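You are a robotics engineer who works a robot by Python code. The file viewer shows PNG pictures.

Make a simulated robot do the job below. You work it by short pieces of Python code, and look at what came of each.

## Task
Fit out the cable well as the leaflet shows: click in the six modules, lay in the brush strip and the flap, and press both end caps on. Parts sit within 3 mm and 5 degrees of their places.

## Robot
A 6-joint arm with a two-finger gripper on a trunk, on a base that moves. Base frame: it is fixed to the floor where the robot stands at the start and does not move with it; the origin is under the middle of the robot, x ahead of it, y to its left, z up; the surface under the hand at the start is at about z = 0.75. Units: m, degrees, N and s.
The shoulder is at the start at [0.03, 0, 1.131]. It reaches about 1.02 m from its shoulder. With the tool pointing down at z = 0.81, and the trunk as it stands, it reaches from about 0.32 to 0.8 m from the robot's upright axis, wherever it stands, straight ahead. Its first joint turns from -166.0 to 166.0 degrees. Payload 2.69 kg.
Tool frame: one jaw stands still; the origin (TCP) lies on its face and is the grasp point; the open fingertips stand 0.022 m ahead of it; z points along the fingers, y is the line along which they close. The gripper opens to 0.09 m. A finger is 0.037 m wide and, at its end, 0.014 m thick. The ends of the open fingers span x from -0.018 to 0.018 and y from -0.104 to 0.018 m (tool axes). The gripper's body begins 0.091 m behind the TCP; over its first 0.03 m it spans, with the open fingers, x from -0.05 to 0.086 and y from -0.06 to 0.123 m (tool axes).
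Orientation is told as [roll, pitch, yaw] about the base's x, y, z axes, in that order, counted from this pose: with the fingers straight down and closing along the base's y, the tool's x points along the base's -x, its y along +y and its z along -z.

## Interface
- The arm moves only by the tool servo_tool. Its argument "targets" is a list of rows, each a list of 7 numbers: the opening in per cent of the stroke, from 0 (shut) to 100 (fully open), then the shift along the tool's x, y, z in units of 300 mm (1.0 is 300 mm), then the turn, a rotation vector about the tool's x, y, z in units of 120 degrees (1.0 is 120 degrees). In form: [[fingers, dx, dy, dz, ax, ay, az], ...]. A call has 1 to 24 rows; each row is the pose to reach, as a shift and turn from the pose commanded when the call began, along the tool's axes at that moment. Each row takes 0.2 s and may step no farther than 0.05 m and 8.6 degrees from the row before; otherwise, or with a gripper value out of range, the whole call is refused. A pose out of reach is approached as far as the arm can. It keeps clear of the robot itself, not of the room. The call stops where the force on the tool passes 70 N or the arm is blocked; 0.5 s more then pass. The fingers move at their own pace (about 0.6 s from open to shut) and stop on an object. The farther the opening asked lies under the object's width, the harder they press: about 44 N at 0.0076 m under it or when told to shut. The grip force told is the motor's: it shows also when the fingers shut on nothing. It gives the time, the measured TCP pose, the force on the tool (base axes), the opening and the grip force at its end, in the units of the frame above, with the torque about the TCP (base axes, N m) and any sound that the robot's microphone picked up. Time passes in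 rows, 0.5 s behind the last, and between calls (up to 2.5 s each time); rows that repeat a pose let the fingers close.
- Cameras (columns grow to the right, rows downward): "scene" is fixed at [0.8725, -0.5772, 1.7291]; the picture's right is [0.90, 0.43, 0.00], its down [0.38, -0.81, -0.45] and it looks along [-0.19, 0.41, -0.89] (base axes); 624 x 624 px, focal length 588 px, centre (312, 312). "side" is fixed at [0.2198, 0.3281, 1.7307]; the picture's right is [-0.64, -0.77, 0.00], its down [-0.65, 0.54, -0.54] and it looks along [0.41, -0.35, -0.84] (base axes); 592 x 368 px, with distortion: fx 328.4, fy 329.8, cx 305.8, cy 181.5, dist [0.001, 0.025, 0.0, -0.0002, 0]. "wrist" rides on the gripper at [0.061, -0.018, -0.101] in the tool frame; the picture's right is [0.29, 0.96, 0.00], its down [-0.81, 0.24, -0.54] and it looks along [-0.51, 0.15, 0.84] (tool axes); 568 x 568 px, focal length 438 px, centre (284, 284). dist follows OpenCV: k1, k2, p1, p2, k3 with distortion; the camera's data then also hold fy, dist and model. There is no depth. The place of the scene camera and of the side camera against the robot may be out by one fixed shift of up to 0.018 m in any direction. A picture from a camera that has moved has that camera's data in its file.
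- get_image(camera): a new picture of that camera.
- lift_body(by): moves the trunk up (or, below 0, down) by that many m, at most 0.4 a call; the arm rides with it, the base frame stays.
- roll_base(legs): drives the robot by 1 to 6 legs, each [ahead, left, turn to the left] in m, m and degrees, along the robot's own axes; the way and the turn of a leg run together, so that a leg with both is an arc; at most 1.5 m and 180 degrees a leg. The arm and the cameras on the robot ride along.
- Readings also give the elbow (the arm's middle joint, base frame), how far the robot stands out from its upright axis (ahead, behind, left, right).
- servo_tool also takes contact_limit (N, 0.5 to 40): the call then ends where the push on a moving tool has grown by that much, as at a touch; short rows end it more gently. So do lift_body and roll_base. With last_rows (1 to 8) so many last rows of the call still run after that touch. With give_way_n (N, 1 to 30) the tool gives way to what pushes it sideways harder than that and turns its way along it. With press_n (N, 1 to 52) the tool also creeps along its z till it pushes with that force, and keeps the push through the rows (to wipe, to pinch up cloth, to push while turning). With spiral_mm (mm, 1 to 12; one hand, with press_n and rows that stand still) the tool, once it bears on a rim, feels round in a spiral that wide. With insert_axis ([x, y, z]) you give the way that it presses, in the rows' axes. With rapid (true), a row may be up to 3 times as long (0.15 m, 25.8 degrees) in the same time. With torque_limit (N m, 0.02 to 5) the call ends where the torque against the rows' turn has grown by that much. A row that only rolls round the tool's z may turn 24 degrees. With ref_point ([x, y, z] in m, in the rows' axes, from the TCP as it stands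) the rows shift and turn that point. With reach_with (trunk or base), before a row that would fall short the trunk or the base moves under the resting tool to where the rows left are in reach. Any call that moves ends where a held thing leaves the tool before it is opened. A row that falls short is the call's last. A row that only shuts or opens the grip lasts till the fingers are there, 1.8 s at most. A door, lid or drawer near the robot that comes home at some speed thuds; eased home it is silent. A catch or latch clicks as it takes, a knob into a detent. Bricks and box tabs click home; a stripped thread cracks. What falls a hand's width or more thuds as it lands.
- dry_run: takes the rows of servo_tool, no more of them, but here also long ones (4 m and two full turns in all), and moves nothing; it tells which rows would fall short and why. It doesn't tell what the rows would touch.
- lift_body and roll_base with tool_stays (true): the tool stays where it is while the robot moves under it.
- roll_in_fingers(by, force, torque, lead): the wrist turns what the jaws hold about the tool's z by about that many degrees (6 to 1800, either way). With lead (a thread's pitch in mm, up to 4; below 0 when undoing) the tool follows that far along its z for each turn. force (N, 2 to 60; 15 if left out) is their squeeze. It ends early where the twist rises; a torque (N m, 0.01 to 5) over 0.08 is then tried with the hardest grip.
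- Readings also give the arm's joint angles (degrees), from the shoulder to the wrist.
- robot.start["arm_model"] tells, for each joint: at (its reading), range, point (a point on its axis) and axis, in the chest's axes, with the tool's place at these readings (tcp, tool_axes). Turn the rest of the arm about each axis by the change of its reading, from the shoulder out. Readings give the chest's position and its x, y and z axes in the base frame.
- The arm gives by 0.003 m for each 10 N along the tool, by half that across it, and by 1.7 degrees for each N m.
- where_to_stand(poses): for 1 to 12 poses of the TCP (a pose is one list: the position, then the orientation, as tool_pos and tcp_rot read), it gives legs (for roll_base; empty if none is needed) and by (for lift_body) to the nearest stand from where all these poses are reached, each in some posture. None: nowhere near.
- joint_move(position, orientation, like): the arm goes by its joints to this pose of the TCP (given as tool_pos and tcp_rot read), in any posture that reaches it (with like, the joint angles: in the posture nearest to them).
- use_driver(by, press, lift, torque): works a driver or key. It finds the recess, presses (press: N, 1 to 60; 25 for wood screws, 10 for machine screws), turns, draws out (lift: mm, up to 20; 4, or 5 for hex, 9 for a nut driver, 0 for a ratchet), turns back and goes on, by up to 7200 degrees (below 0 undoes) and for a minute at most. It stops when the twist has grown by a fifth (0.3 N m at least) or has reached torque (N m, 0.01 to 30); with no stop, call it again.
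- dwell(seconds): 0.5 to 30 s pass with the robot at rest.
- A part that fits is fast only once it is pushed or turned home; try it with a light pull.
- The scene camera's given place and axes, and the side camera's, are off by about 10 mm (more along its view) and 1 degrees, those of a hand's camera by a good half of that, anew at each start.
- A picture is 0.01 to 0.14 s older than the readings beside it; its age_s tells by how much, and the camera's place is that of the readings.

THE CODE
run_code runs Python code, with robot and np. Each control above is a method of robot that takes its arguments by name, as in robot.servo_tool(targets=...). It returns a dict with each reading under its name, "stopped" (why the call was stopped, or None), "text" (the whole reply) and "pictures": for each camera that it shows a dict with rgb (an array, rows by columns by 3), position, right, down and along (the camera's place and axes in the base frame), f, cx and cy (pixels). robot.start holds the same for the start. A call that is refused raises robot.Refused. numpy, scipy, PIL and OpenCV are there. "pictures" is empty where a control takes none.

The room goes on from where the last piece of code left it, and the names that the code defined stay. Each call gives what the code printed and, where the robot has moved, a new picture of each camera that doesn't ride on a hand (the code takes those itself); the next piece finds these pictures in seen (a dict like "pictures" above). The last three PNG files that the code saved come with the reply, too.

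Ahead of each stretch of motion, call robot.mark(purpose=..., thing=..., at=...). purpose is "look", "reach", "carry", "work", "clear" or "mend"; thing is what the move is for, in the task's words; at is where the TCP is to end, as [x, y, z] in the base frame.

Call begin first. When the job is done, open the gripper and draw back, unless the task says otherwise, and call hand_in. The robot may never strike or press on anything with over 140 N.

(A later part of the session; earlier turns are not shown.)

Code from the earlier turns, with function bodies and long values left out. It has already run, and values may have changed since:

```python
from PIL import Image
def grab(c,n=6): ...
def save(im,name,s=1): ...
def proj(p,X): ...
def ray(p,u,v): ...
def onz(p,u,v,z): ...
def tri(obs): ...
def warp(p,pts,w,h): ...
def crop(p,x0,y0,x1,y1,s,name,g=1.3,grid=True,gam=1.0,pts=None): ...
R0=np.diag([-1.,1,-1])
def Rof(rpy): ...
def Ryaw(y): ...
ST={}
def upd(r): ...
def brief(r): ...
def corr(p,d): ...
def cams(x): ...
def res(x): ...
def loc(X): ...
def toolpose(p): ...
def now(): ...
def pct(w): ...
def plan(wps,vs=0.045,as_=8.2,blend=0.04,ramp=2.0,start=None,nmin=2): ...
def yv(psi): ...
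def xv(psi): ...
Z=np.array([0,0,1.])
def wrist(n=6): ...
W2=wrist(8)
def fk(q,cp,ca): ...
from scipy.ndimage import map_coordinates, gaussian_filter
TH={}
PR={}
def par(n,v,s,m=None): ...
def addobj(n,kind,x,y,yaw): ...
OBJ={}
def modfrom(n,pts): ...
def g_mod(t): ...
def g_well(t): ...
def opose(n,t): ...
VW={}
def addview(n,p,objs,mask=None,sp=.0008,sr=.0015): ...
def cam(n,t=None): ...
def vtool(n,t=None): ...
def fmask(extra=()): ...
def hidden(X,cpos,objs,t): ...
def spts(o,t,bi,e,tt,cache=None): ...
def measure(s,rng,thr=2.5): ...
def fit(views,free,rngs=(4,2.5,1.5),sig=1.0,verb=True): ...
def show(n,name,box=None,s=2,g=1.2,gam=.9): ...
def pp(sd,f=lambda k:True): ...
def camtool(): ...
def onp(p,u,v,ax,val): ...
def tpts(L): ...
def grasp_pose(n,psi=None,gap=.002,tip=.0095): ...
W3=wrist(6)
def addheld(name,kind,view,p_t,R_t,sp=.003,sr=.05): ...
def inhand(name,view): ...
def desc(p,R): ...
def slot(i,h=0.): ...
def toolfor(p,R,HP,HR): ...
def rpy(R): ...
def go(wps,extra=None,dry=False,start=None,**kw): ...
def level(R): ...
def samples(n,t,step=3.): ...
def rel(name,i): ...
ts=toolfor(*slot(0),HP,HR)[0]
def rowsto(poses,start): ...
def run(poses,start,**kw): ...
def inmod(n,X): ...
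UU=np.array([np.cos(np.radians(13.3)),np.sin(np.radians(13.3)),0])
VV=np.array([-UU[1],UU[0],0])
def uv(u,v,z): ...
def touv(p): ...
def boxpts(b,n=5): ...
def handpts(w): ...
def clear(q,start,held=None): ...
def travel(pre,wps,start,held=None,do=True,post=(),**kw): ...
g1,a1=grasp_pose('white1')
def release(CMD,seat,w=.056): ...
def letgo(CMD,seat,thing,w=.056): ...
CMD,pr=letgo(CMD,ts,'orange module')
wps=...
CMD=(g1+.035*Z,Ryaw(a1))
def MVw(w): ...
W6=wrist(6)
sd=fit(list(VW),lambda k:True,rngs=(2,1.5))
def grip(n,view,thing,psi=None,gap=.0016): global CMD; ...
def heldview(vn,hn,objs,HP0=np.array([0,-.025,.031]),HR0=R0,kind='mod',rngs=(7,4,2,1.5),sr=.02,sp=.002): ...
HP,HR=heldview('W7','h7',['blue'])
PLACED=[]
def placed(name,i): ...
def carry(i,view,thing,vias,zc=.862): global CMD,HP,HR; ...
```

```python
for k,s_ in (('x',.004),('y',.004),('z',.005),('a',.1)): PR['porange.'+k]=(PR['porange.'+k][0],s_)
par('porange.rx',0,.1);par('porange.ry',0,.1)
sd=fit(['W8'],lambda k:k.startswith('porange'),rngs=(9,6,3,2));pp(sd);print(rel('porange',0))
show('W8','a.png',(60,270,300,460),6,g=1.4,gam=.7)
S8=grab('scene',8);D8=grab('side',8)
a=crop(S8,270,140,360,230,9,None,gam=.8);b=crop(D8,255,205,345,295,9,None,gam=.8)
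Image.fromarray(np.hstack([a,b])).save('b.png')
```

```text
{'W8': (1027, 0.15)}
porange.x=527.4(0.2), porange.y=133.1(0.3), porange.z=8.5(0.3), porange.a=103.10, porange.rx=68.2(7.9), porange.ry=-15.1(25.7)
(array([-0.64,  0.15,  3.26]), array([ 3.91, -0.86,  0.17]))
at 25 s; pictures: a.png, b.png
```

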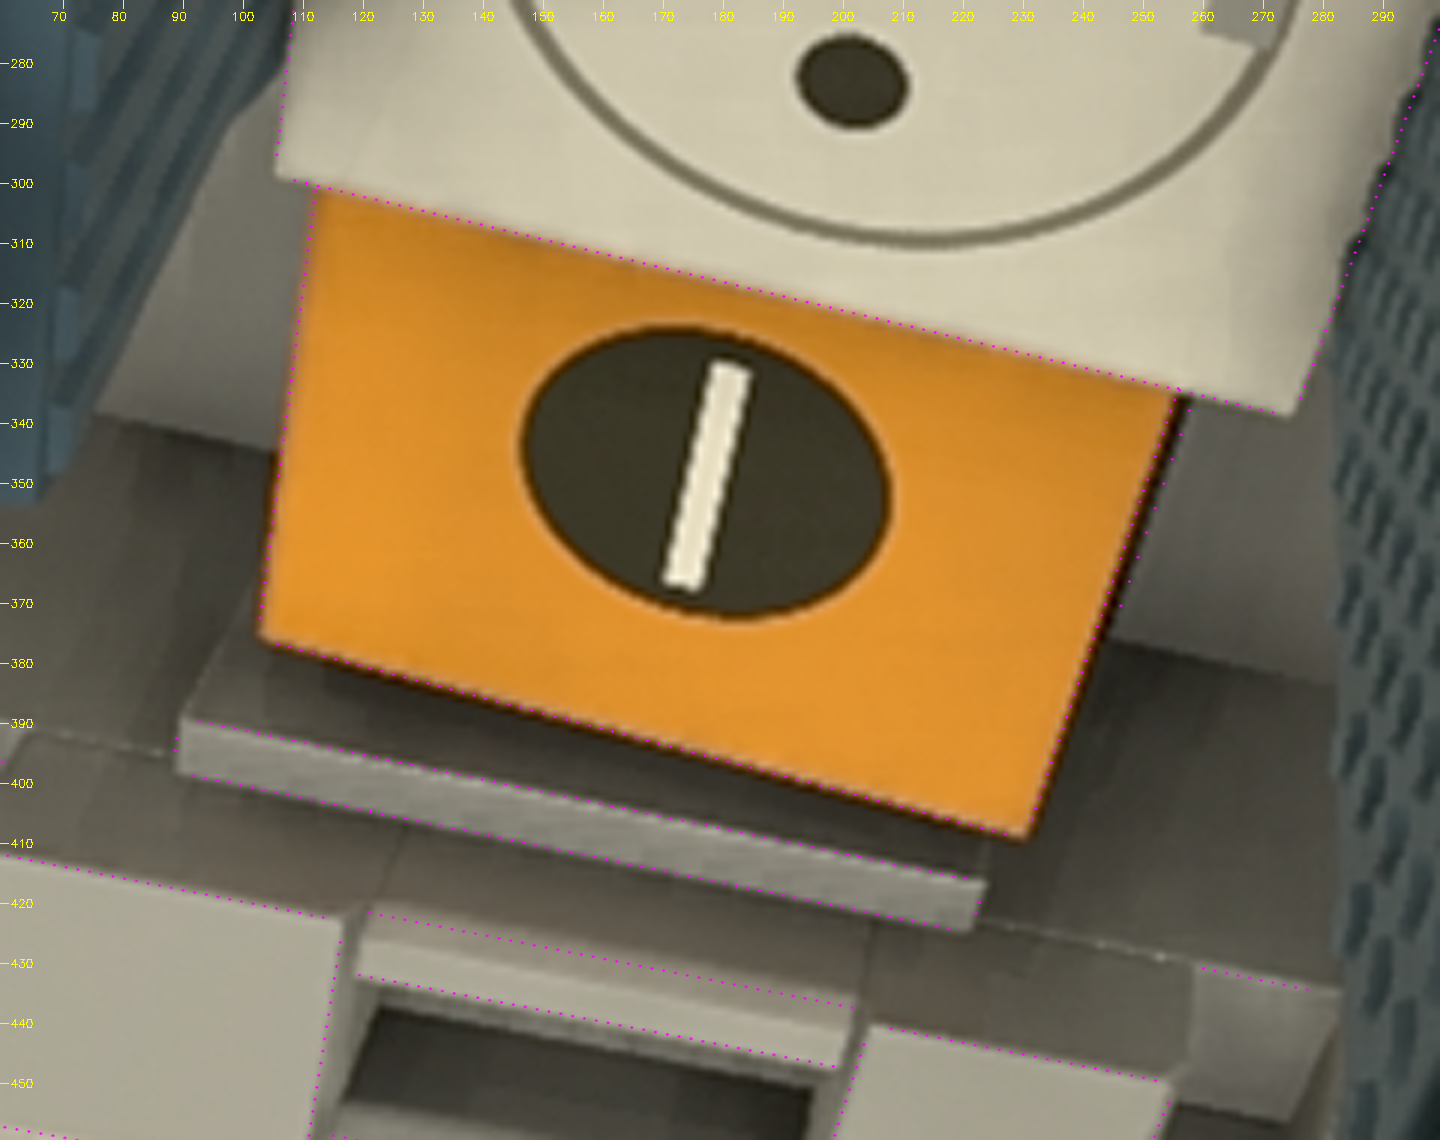

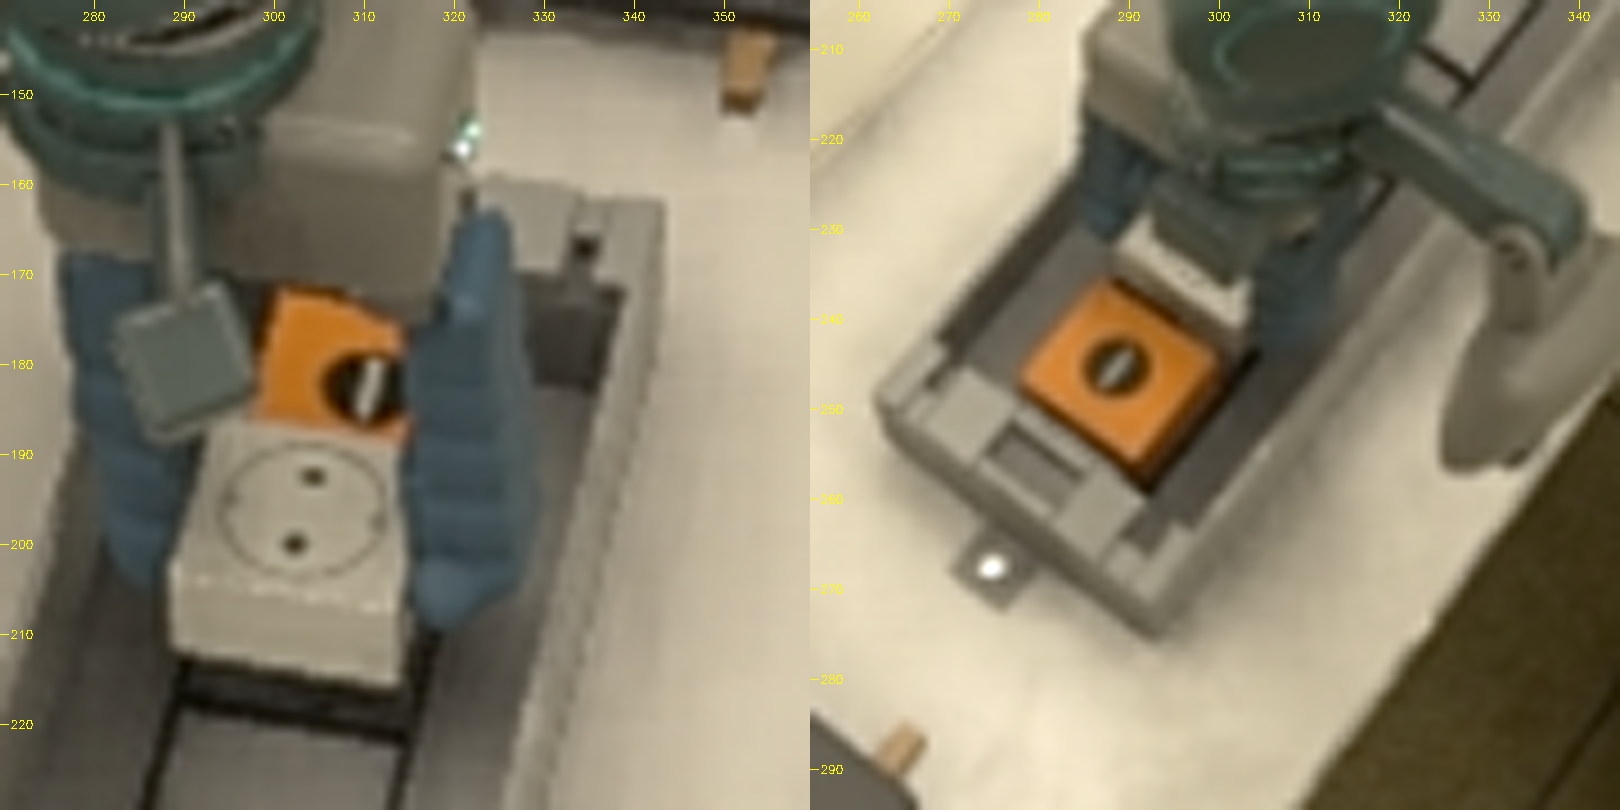

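```python
def insert(i,view,thing,over=.006):
    global CMD,ts
    st=vtool(view);ts,Ra=toolfor(*slot(i),HP,HR);g=ST['g'];h0=st[0][2]-ts[2]
    robot.mark(purpose='work',thing=thing,at=ts.tolist())
    r=run([(ts+h*Z,Ra,g) for h in (h0-.005,.012,.007,.003,-.001,-.004,-over)],st,contact_limit=30);CMD=(ts-over*Z,Ra)
    return r
VW['W8']['objs']=['h8','well'];VW['W8']['occ']=['porange']
sd=fit(['W8'],lambda k:k.startswith(('h8.','W8.')),rngs=(2,1.5));print(rel('h8',1))
r=insert(1,'W8','white module')
hp,hr=heldview('W9','h9',['well'],HP,HR,rngs=(6,3,2,1.5),sp=.001);print('slot frame',rel('h9',1),'cmd',CMD[0]);VW['W9']['occ']=['porange'];show('W9','a.png')
```

```text
{'W8': (895, 0.16)}
(array([-2.78,  1.46, 21.89]), array([-0.08,  0.06,  0.05]))
t 26.8 p [0.5135, 0.0814, 0.7884] rot [-0.2, -0.2, 102.6] F [-5.1, -4.9, 15.6] T [0.01, -0.39, -0.14] w 0.0483 38.7 | stop: None ["joints allow a turn about the tool's z of: [220.0, -130.0]", 'heard: snap']
{'W9': (867, 0.14)}
in hand (array([  0.73, -24.77,  29.67]), array([ 0.33, -0.46,  0.09])) tool [0.5139 0.0811 0.789 ] [ -0.21   0.07 102.73]
slot frame (array([-0.13,  0.01,  1.25]), array([ 0.12, -0.38, -0.1 ])) cmd [0.5139 0.0812 0.7822]
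at 27 s; pictures: scene, side, a.png
```

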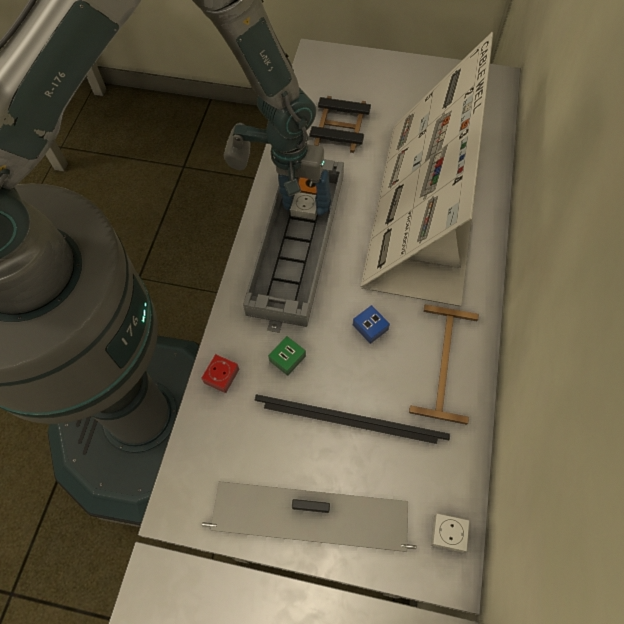

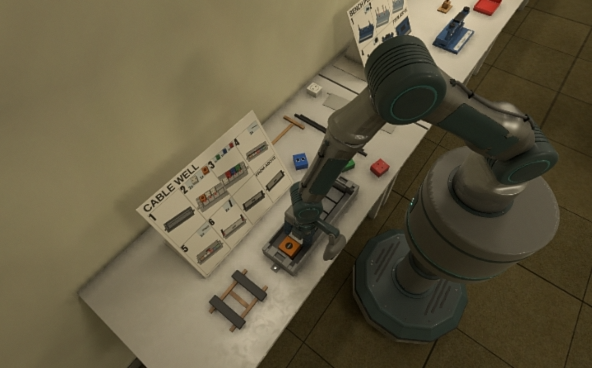

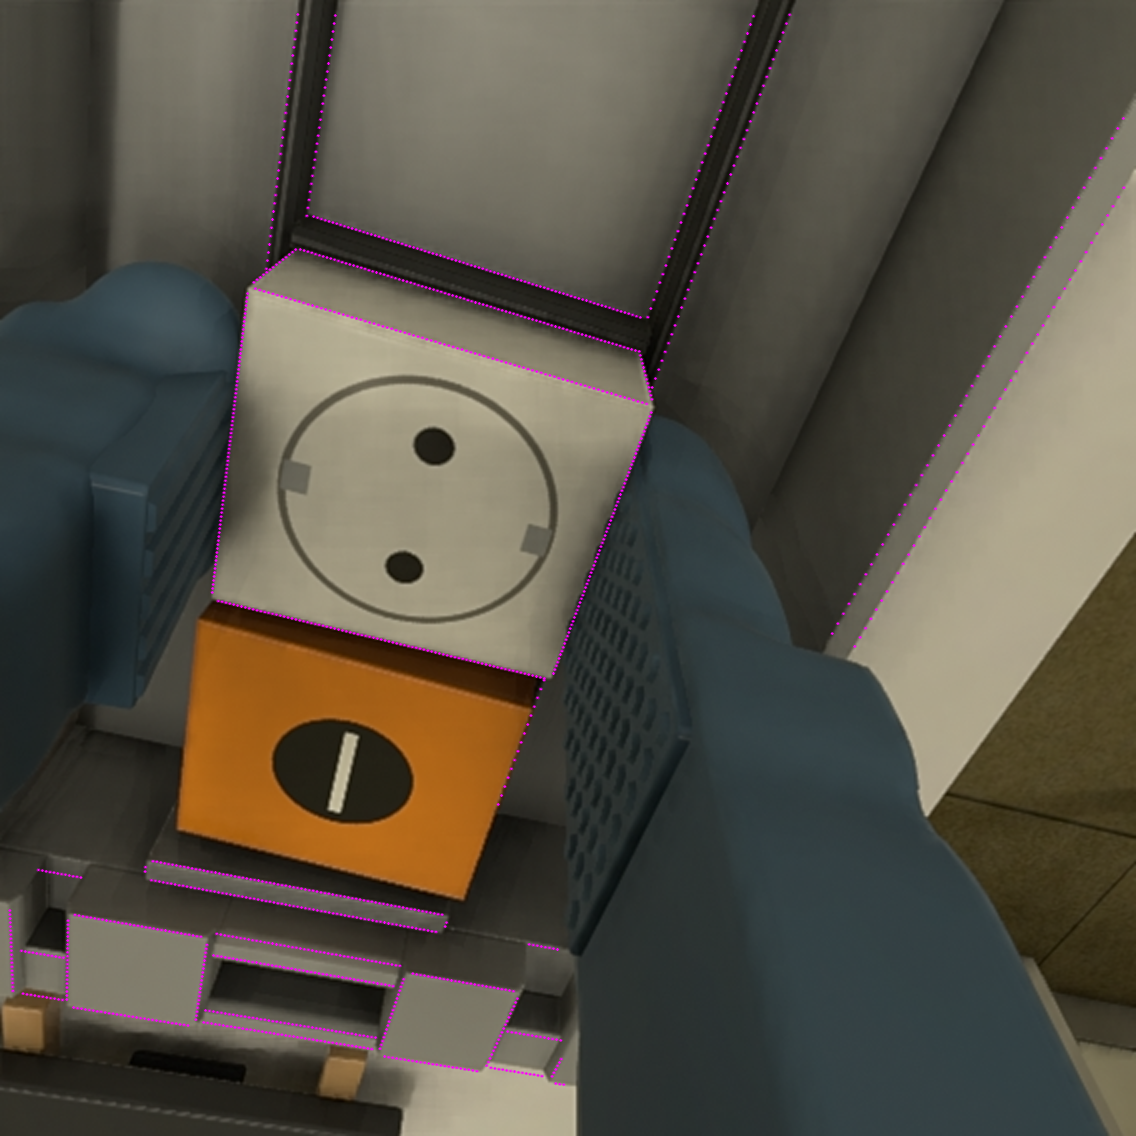

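```python
ct=camtool()
def knob(p,c0,r0,a0,a1):
    im=gaussian_filter(p['rgb'][...,0].astype(np.float32),.6);pts=[]
    for a in np.radians(np.linspace(a0,a1,25)):
        d=np.array([np.cos(a),-np.sin(a)]);rr=np.arange(r0-12,r0+12,.25);Q=c0+rr[:,None]*d
        if Q.min()<1: continue
        v=map_coordinates(im,[Q[:,1],Q[:,0]],order=1);j=np.argmax(v[4:]-v[:-4])+2;pts.append(Q[j])
    D=np.array([ray(ct,*q) for q in pts]);n=np.linalg.lstsq(D,np.ones(len(D)),rcond=None)[0];ca=1/np.linalg.norm(n);n*=ca;sa=np.sqrt(1-ca*ca)
    w=p['w'];out=[]
    for ww in (w,w+.0015):
        d=(-ww-ct['position'][1])/(n[1]+sa);out.append((np.round((ct['position']+d*n)*1000,1),round(d*sa*1000,1)))
    print(w,len(pts),np.std(D@n),out);return np.array(pts)
k3=knob(W3,np.array([80,166]),36,20,140);k6=knob(VW['W6']['p'],np.array([30,160]),42,20,120);k2=knob(W2,np.array([0,153]),38,20,80)
a=crop(W3,0,110,140,250,5,None,pts=k3,gam=.7);b=crop(VW['W6']['p'],0,100,140,240,5,None,pts=k6,gam=.7)
Image.fromarray(np.hstack([a,b])).save('a.png')
VW['W9']['objs']=['h9','well','porange'];VW['W9']['occ']=[]
sd=fit(['W8','W9'],lambda k:k.startswith('porange'),rngs=(4,3,2));pp(sd);print(rel('porange',0))
```

```text
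0.0485 25 0.000249618187649304 [(array([ 12.9, -58.5,   3.9]), np.float64(10.0)), (array([ 10.2, -60.6,  10.1]), np.float64(10.6))]
0.0597 25 0.00046191110017895646 [(array([ 20.6, -65.1,  -2.6]), np.float64(5.4)), (array([ 19.1, -66.9,   1.4]), np.float64(5.7))]
0.0686 25 1.867698690733531e-05 [(array([ 12.9, -78.6,  -0. ]), np.float64(10.0)), (array([ 11.4, -80.4,   3.3]), np.float64(10.3))]
{'W8': (935, 0.17), 'W9': (1043, 0.13)}
porange.x=527.3(0.1), porange.y=133.2(0.2), porange.z=8.2(0.2), porange.a=103.29, porange.rx=71.6(4.7), porange.ry=-1.9(2.5)
(array([-0.51,  0.14,  2.96]), array([ 4.1 , -0.09,  0.36]))
at 27 s; pictures: a.png
```

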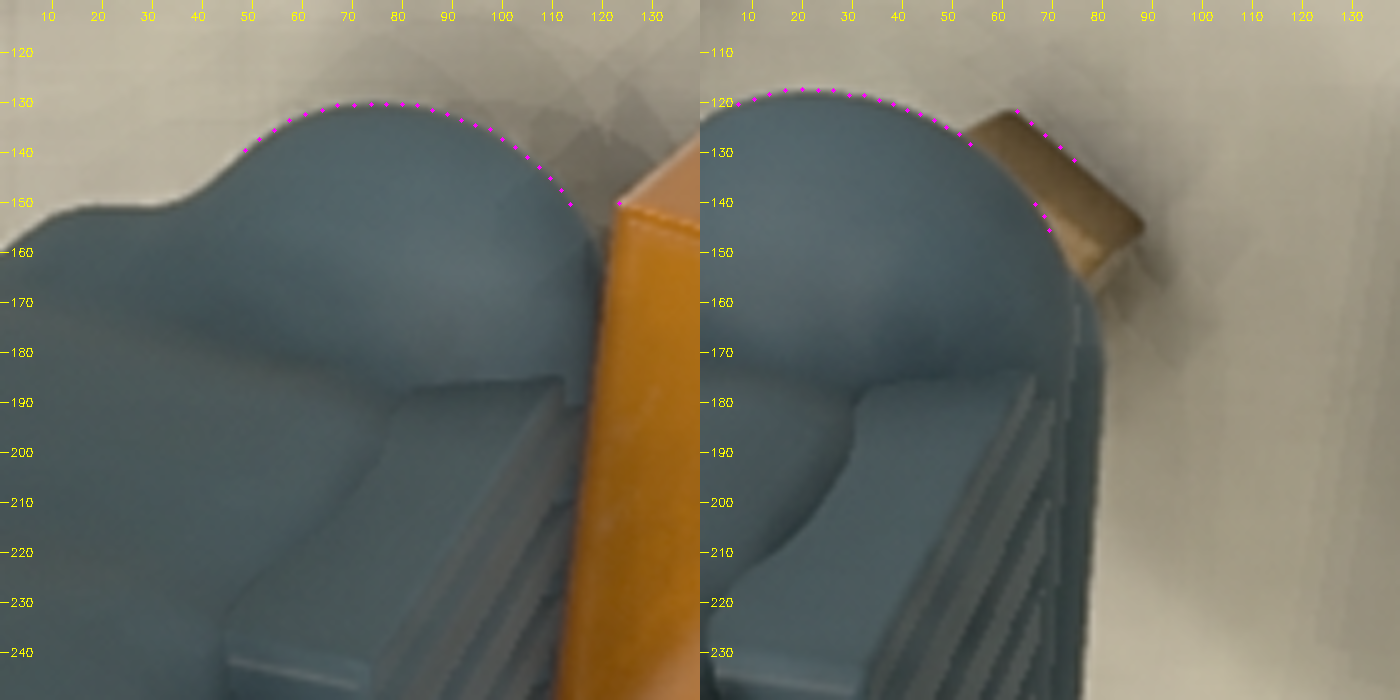

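```python
def letgo(thing,w=.055,back=.0018):
    global CMD
    F=np.array(ST['r']['wrist_force']);p,R=CMD;n=p+np.array([F[0]*.00015,F[1]*.00015,F[2]*.00033]);pr=n+back*R[:,1]
    robot.mark(purpose='clear',thing=thing,at=pr.tolist())
    r=run([(n,R,ST['g']),(n,R,pct(w)),(pr,R,pct(w))],CMD);CMD=(pr,R);return r
r=letgo('white module')
p=wrist(6);addview('W10',p,['well','porange'],fmask(MVw(ST['w'])),sp=.001)
placed('white1',1);par('pwhite1.rx',0,.05);par('pwhite1.ry',0,.05);PR['pwhite1.z']=(TH['hf'],.003);VW['W10']['objs'].append('pwhite1')
sd=fit(['W10'],lambda k:k.startswith(('W10.','pwhite1')),rngs=(6,3,2));print(rel('pwhite1',1),desc(*inhand('pwhite1','W10')),vtool('W10')[0],rpy(vtool('W10')[1]),CMD[0]);show('W10','a.png')
```

```text
t 28.1 p [0.5115, 0.0815, 0.7886] rot [0.4, 0.0, 102.7] F [0.1, 0.2, 0.7] T [0.0, -0.01, 0.01] w 0.0543 0.1 | stop: None ["joints allow a turn about the tool's z of: [210.0, -130.0]"]
{'W10': (1002, 0.12)}
(array([-0.23,  0.15,  1.47]), array([ 0.47, -0.19,  0.01])) (array([  1.06, -25.96,  28.5 ]), array([ 0.13, -0.41,  0.24])) [0.5128 0.0812 0.7883] [  0.34   0.23 102.71] [0.5114 0.0801 0.7873]
at 28 s; pictures: scene, side, a.png
```

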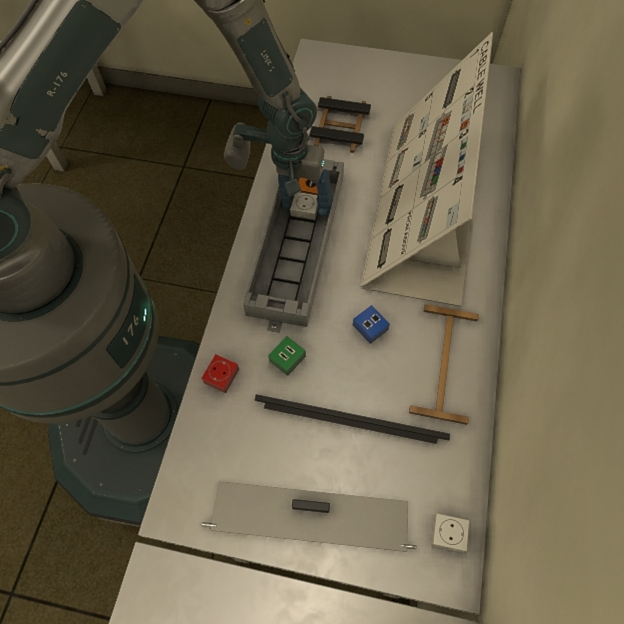

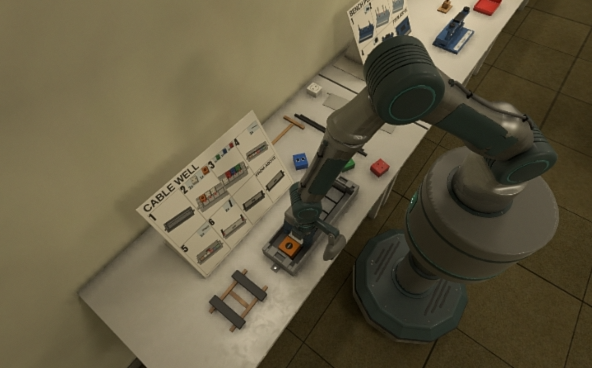

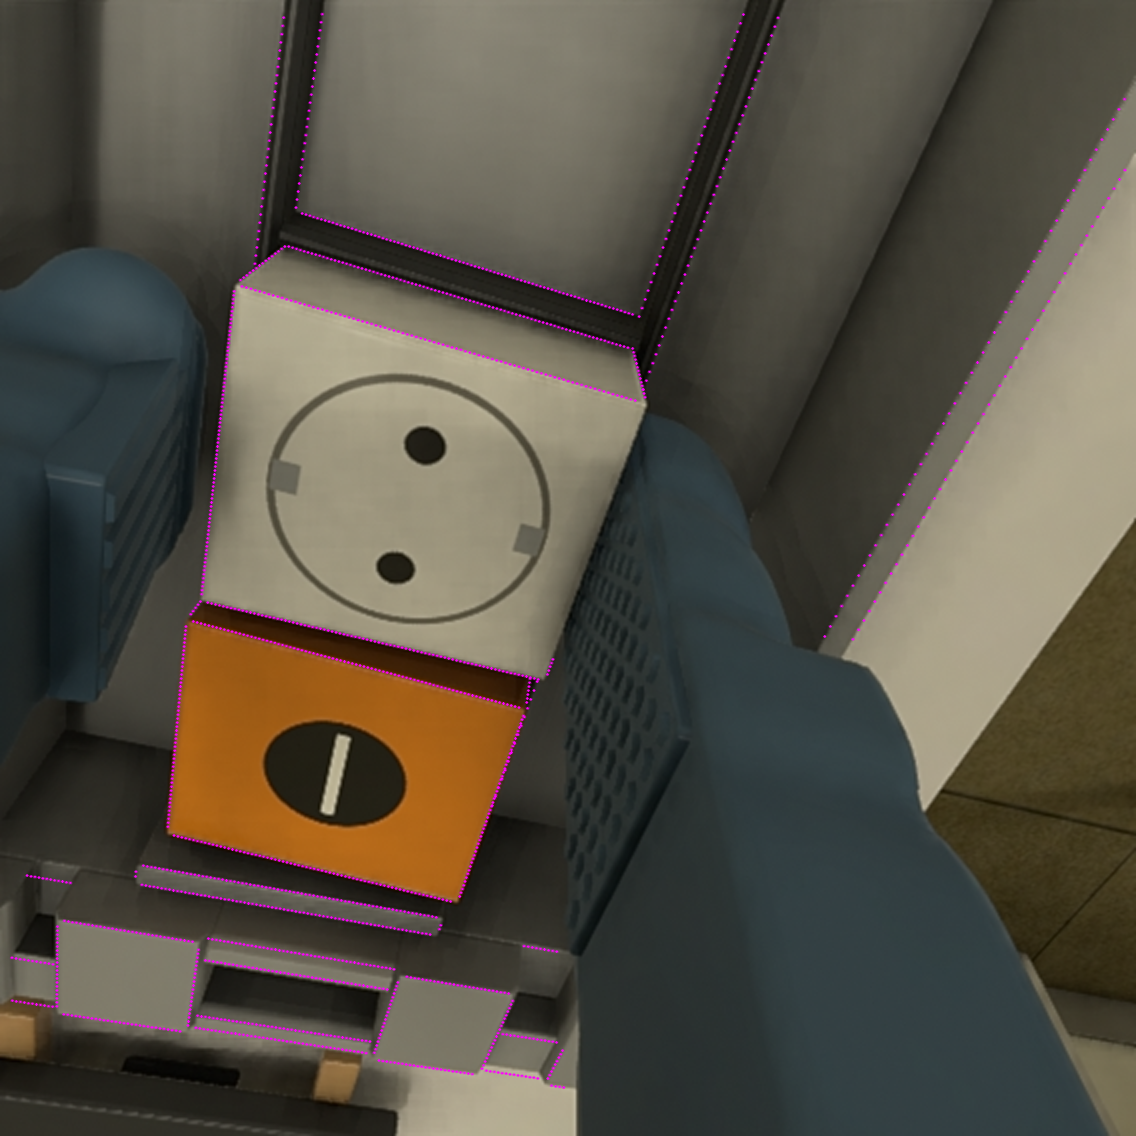

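```python
st=vtool('W10');p0=st[0];R=Ryaw(102.9)
ps=slot(0,.0012+.026)[0];tpz=ps+.022*Z;print(tpz)
robot.mark(purpose='mend',thing='orange module',at=tpz.tolist())
G=ST['g'];up=np.r_[p0[:2]+.0007*R[:2,1],0]
r=run([(up+.805*Z,R,G),(up+.823*Z,R,G),(up*.7+np.r_[tpz[:2],0]*.3+.828*Z,R,G),(up*.25+np.r_[tpz[:2],0]*.75+.828*Z,R,25),(np.r_[tpz[:2],.824],R,0),(np.r_[tpz[:2],.817],R,0)],st)
CMD=(np.r_[tpz[:2],.817],R)
p=wrist(4);save(p['rgb']*1.2,'b.png',2);print(p['tp'])
r=run([(tpz+h*Z,R,0) for h in (.005,.001,-.003,-.006)],CMD,contact_limit=22);CMD=(tpz-.006*Z,R)
p=wrist(6);save(p['rgb']*1.2,'a.png',2);print(p['tp'],rpy(p['tR']));W11=p
```

```text
[0.5274 0.1338 0.8074]
t 29.7 p [0.5254, 0.1318, 0.8175] rot [0.0, -0.5, 103.2] F [-0.1, 0.6, -0.3] T [0.03, -0.02, -0.03] w 0.0 33.0 | stop: None ["joints allow a turn about the tool's z of: [210.0, -130.0]"]
[0.5269 0.1319 0.8176]
t 30.9 p [0.524, 0.1335, 0.8052] rot [0.3, -0.4, 103.1] F [-3.1, -3.6, 9.7] T [-0.16, 0.16, -0.01] w 0.0 34.3 | stop: None ["joints allow a turn about the tool's z of: [210.0, -130.0]"]
[0.5252 0.1344 0.807 ] [  0.14  -0.39 103.08]
at 31 s; pictures: scene, side, b.png, a.png
```

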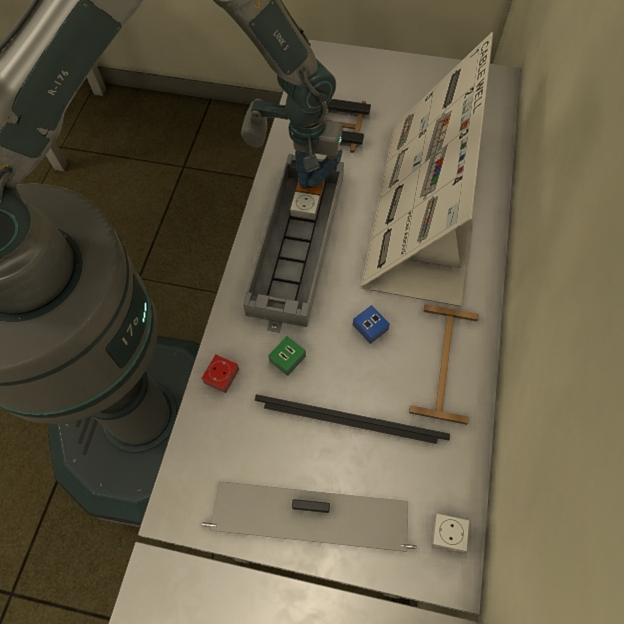

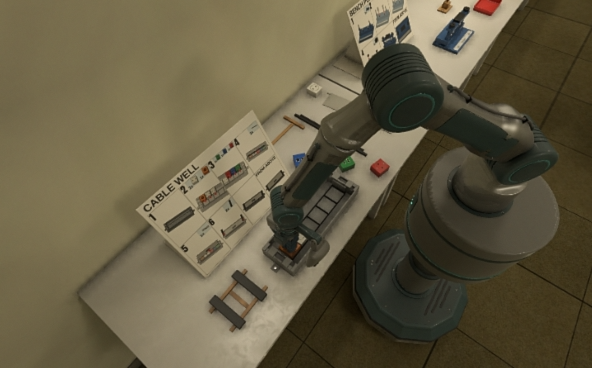

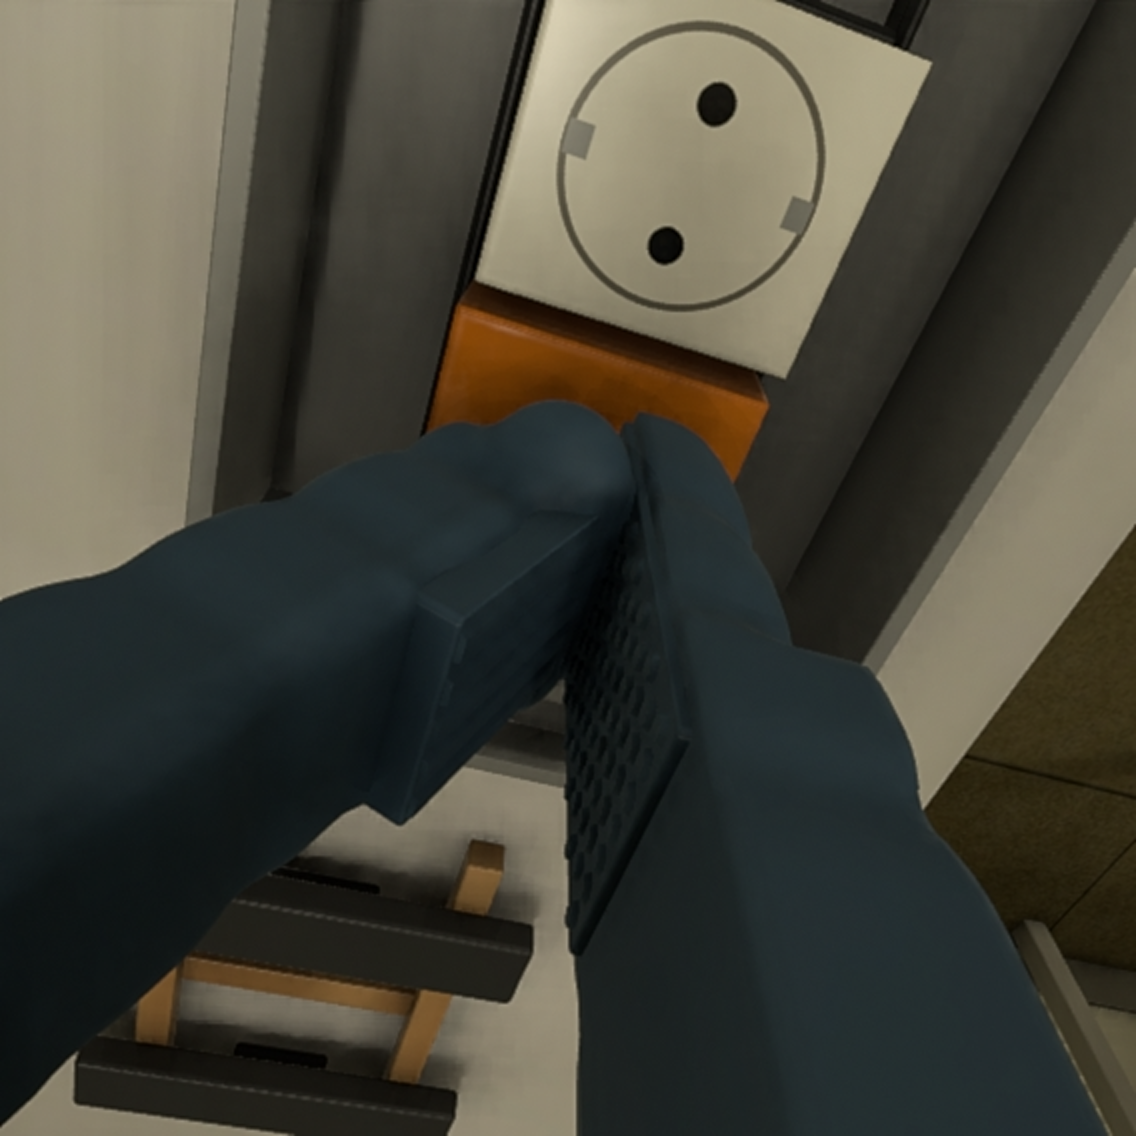

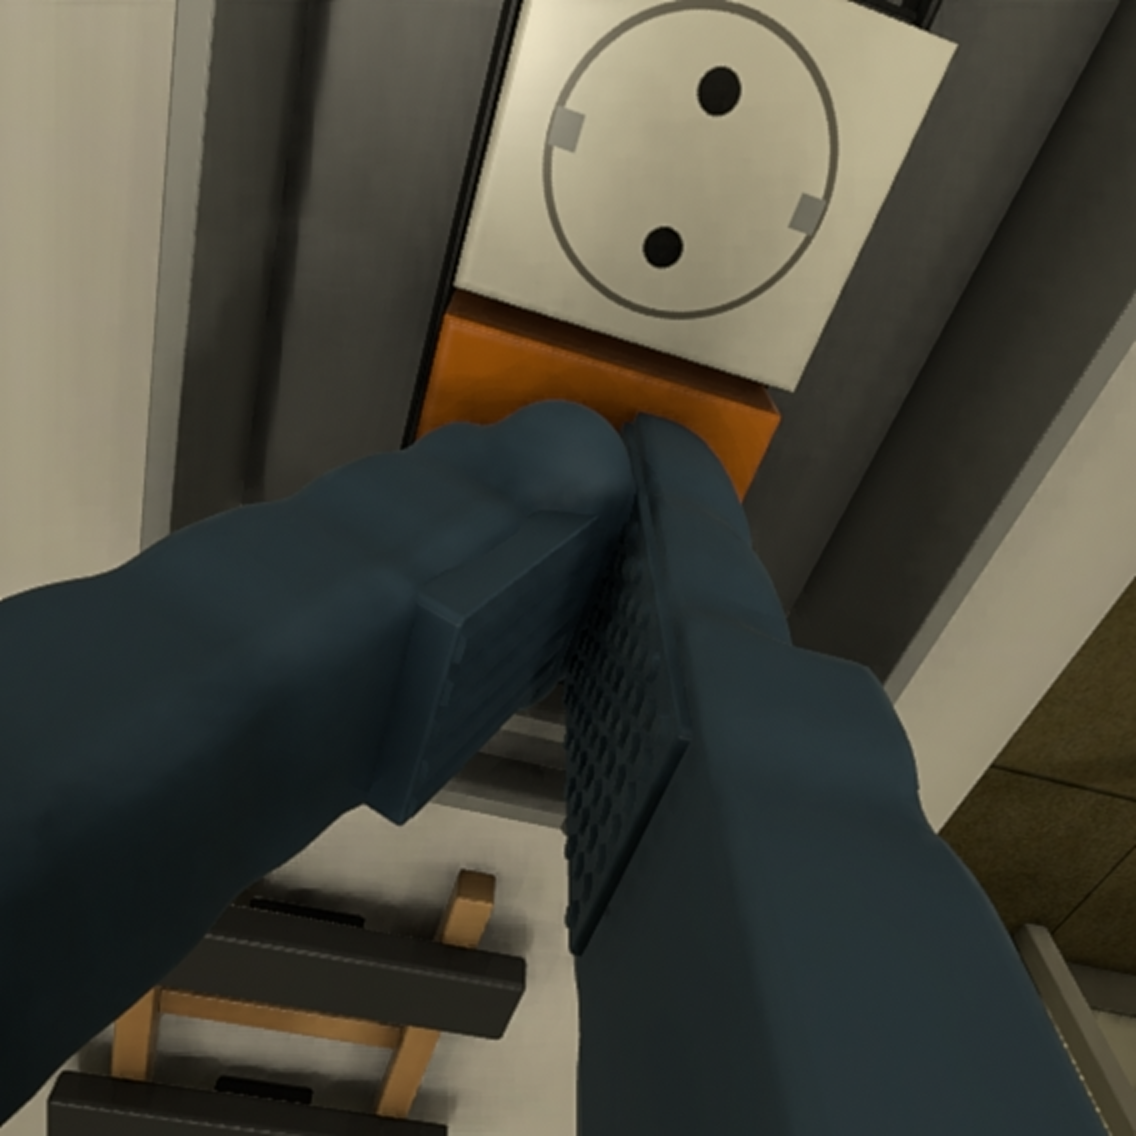

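```python
r=run([(tpz-h*Z,R,0) for h in (.008,.010,.012)],CMD,contact_limit=20);CMD=(tpz-.012*Z,R)
W11=wrist(6);print(W11['tp'],rpy(W11['tR']))
MV0=[[[0,295],[60,280],[140,245],[200,215],[245,203],[280,195],[315,210],[300,340],[200,420],[0,568]]]
addview('W11',W11,['well','porange','pwhite1'],fmask(MV0),sp=.001)
VW['W11']['objs']=['well','pwhite1'];VW['W11']['occ']=['porange']
sd=fit(['W11'],lambda k:k.startswith(('W11.')),rngs=(6,3,2));print(vtool('W11')[0])
show('W11','a.png')
```

```text
t 31.7 p [0.5229, 0.1325, 0.8053] rot [0.4, -0.5, 103.3] F [-7.7, -3.4, 21.1] T [-0.16, 0.27, 0.0] w 0.0 33.3 | stop: None ["joints allow a turn about the tool's z of: [210.0, -130.0]"]
[0.525  0.133  0.8045] [  0.4   -0.32 103.14]
{'W11': (463, 0.27)}
[0.5247 0.1321 0.8051]
at 32 s; pictures: scene, side, a.png
```

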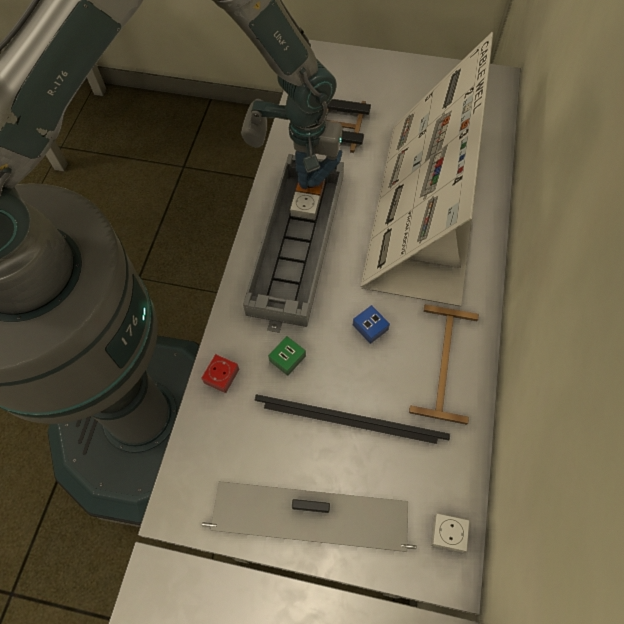

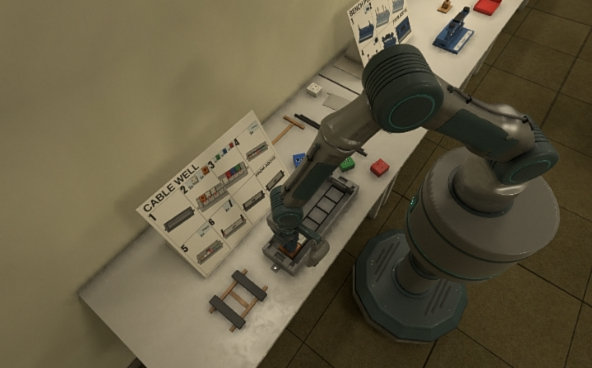

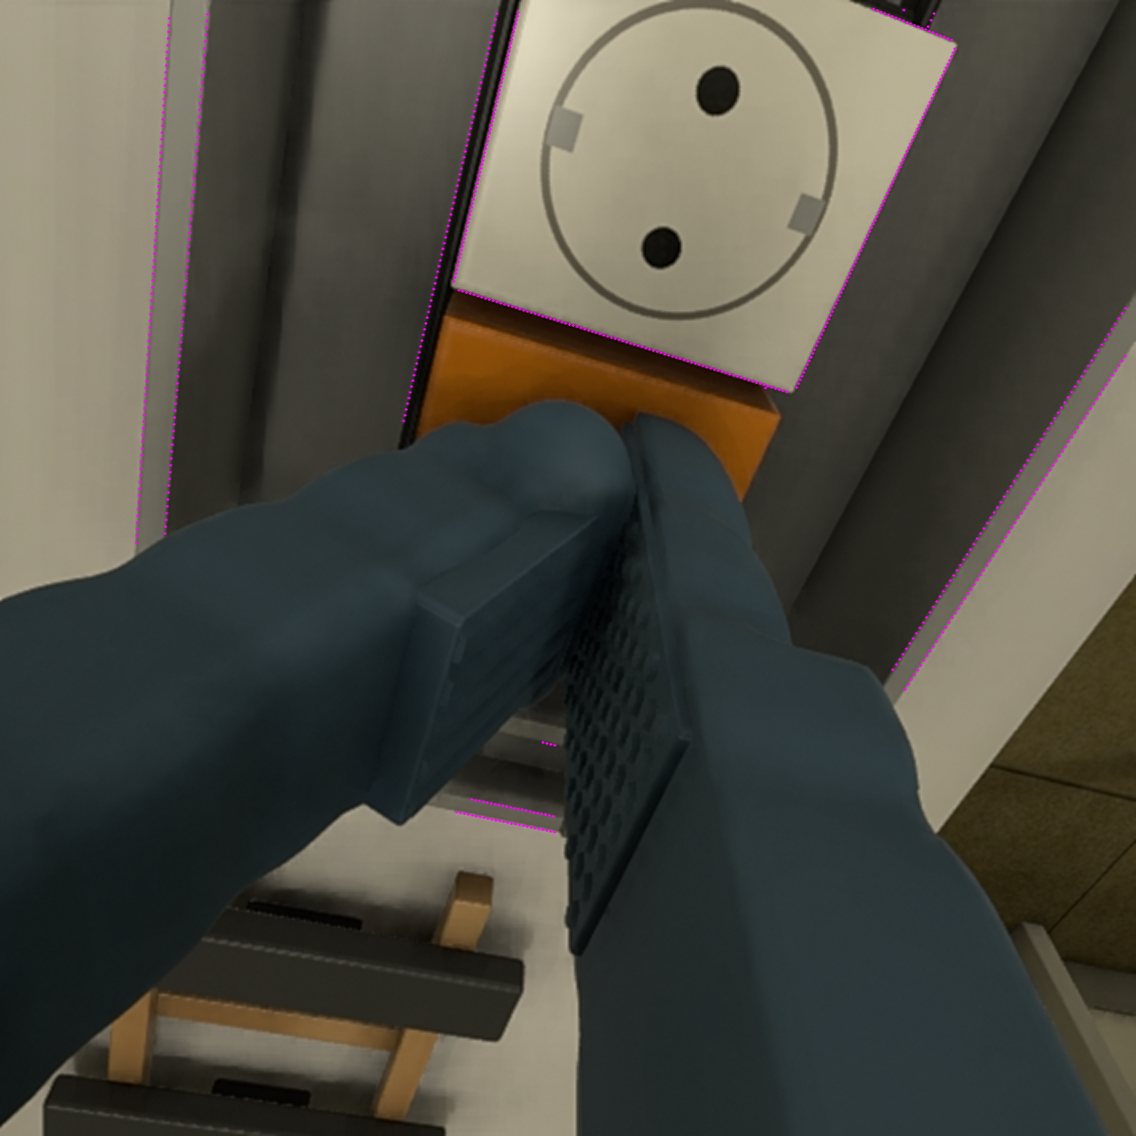

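```python
placed('orange2',0);PLACED.remove('porange2');par('porange2.rx',0,.05);par('porange2.ry',0,.05);PR['porange2.z']=(TH['hf']+.001,.003);TH['porange2.z']=TH['hf']+.0012
VW['W11']['objs']=['well','pwhite1','porange2'];VW['W11']['occ']=[]
a=show('W11',None,(185,125,415,265),7,g=1.5,gam=.7)
VW['W11']['objs']=['well','pwhite1','porange']
b=show('W11',None,(185,125,415,265),7,g=1.5,gam=.7)
Image.fromarray(a).save('a.png');Image.fromarray(b).save('b.png')
VW['W11']['objs']=['well','pwhite1','porange2']
sd=fit(['W11'],lambda k:k.startswith(('W11.','porange2')),rngs=(4,2,1.5));pp(sd);print(rel('porange2',0))
```

```text
{'W11': (559, 0.22)}
W11.d0=-0.3(0.1), W11.d1=-1.0(0.0), W11.d2=0.6(0.0), W11.d3=1.7(1.1), W11.d4=-2.0(1.3), W11.d5=-0.2(0.7), porange2.x=527.7(0.4), porange2.y=133.6(0.5), porange2.z=7.2(0.5), porange2.a=103.08, porange2.rx=-2.8(14.1), porange2.ry=-18.7(19.5)
(array([-0.21, -0.27,  1.97]), array([-0.16, -1.07,  0.15]))
at 32 s; pictures: a.png, b.png
```

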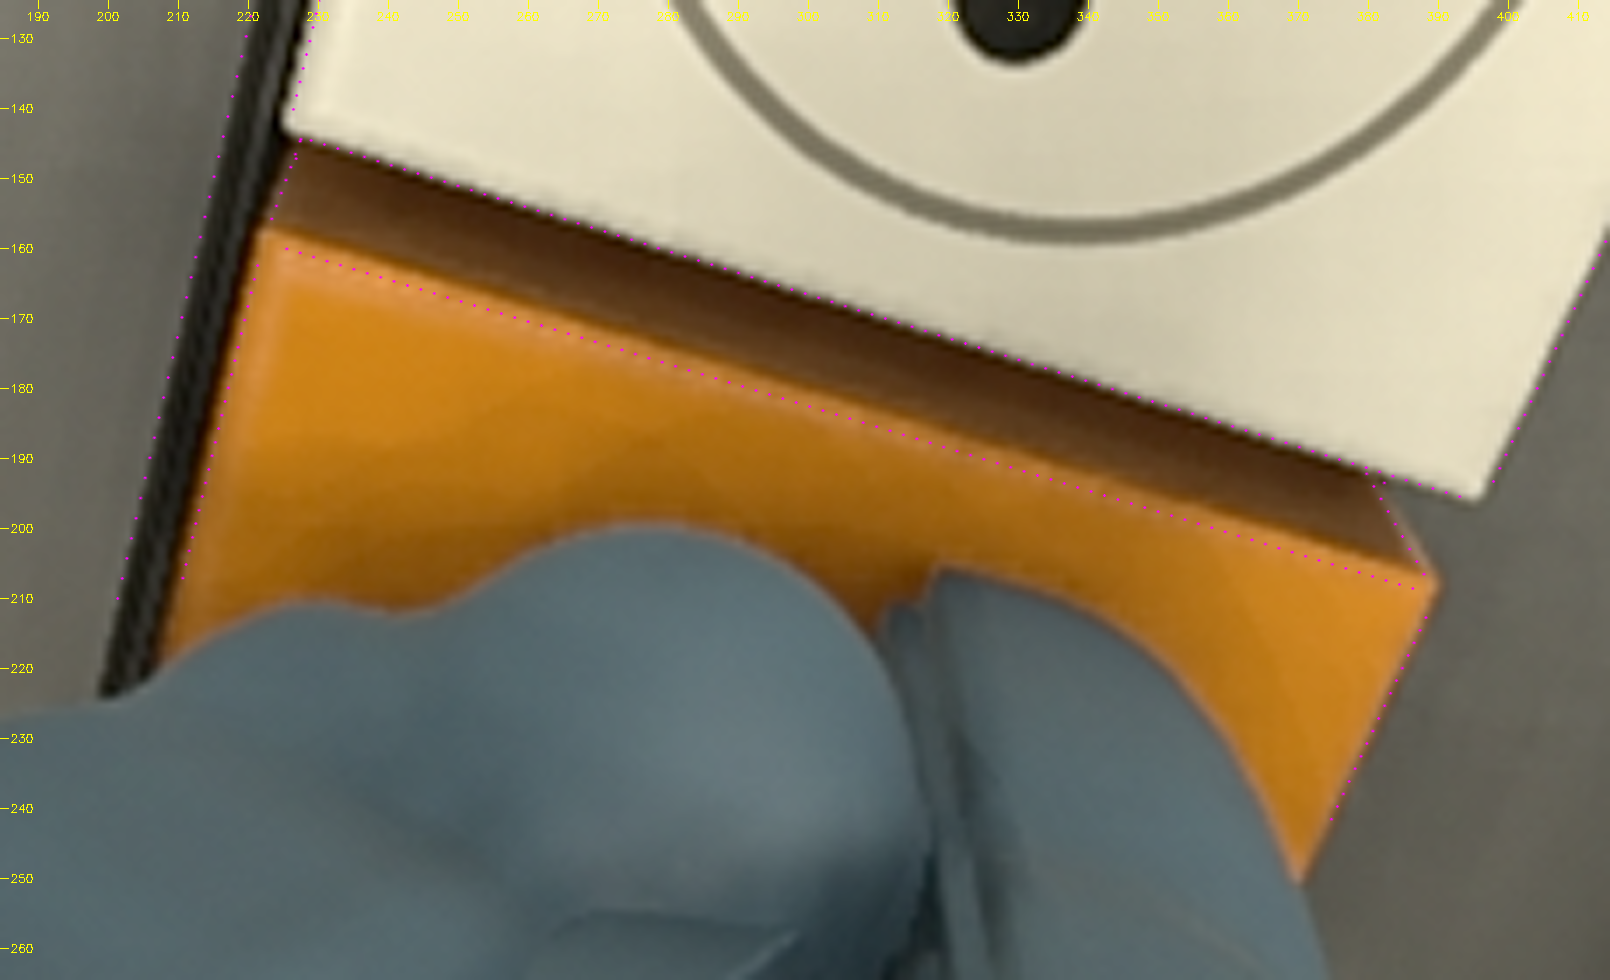

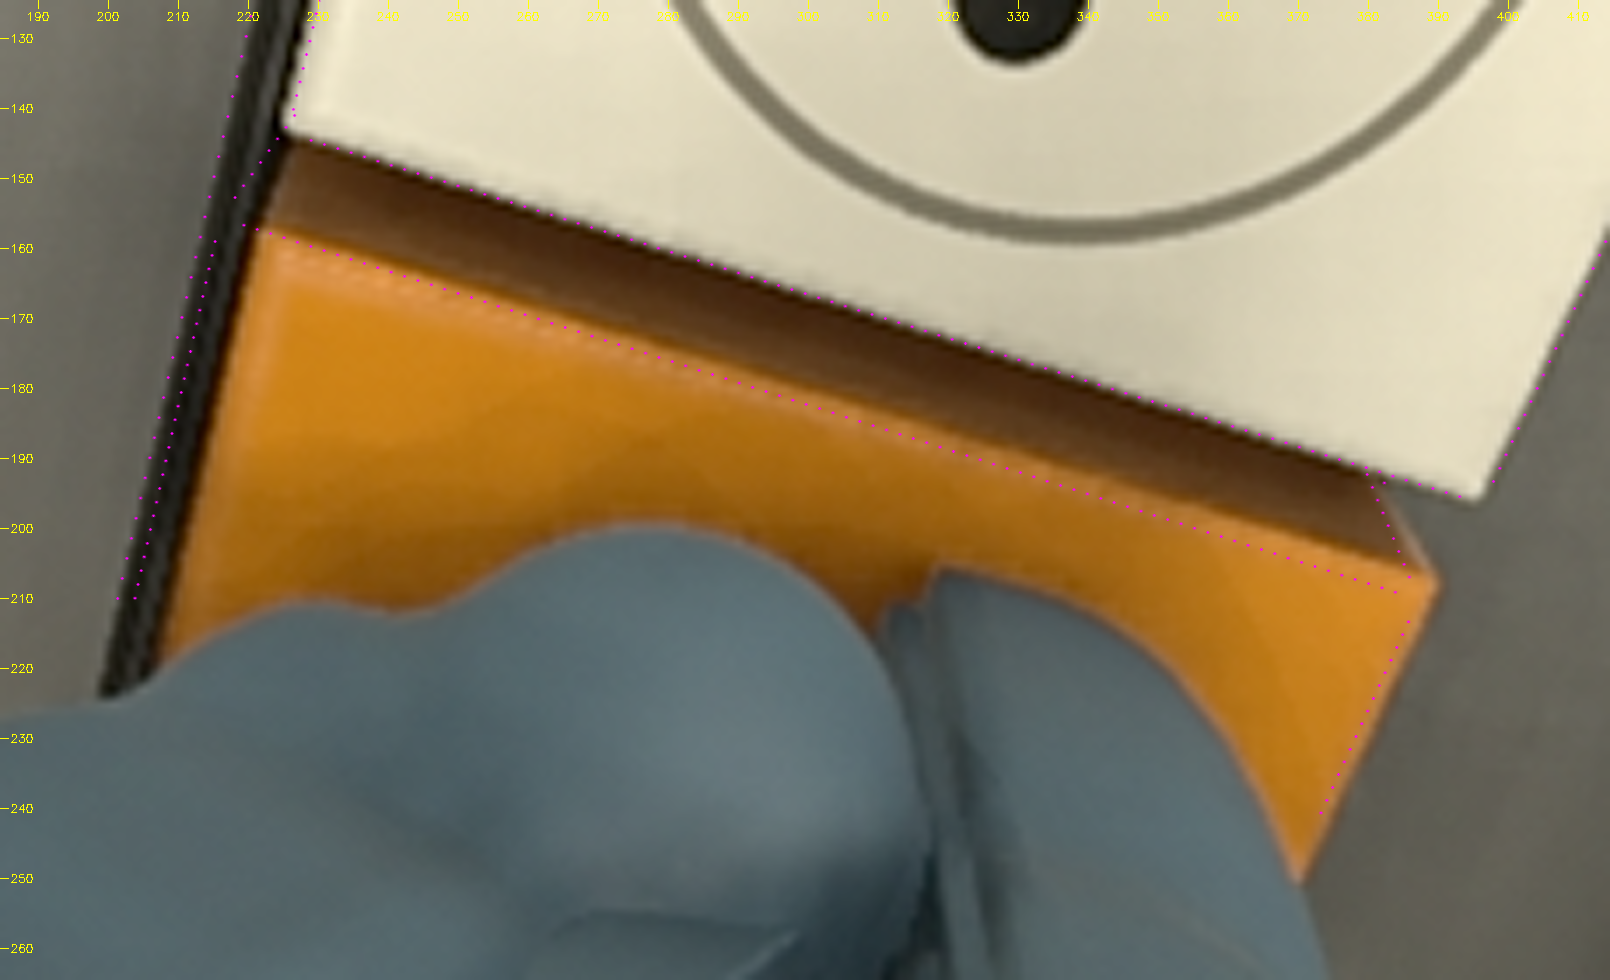

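```python
TIP=.020
def grasp_pose(n,psi=None,gap=.002,tip=.0095):
    a=np.degrees(TH[n+'.a'])
    if psi is not None: a=a+180*round((psi-a)/180)
    return np.array([TH[n+'.x'],TH[n+'.y'],TH['zt']+tip+.022])+(0.025+gap)*yv(a),a
VW['W11']['objs']=['well','pwhite1','porange2'];PLACED[:]=['porange2','pwhite1']
g1,a1=grasp_pose('white2');h=g1+.038*Z-.007*UU;print(touv(g1),a1)
p0=CMD[0]
wps=[(np.r_[p0[:2]-[.001,0],.855],None,0),(uv(.60,-.29,.86),Ryaw(a1),40),(h+.025*Z,Ryaw(a1),pct(.0575)),(h,Ryaw(a1),None)]
travel([],wps,CMD,do=False,vs=.048)
```

```text
[ 0.8647 -0.6036  0.7845] 103.1456768946392
rows 18 clear leaflet/wall [0.082 0.012]
every row is in reach
at 32 s; pictures: scene, side
```

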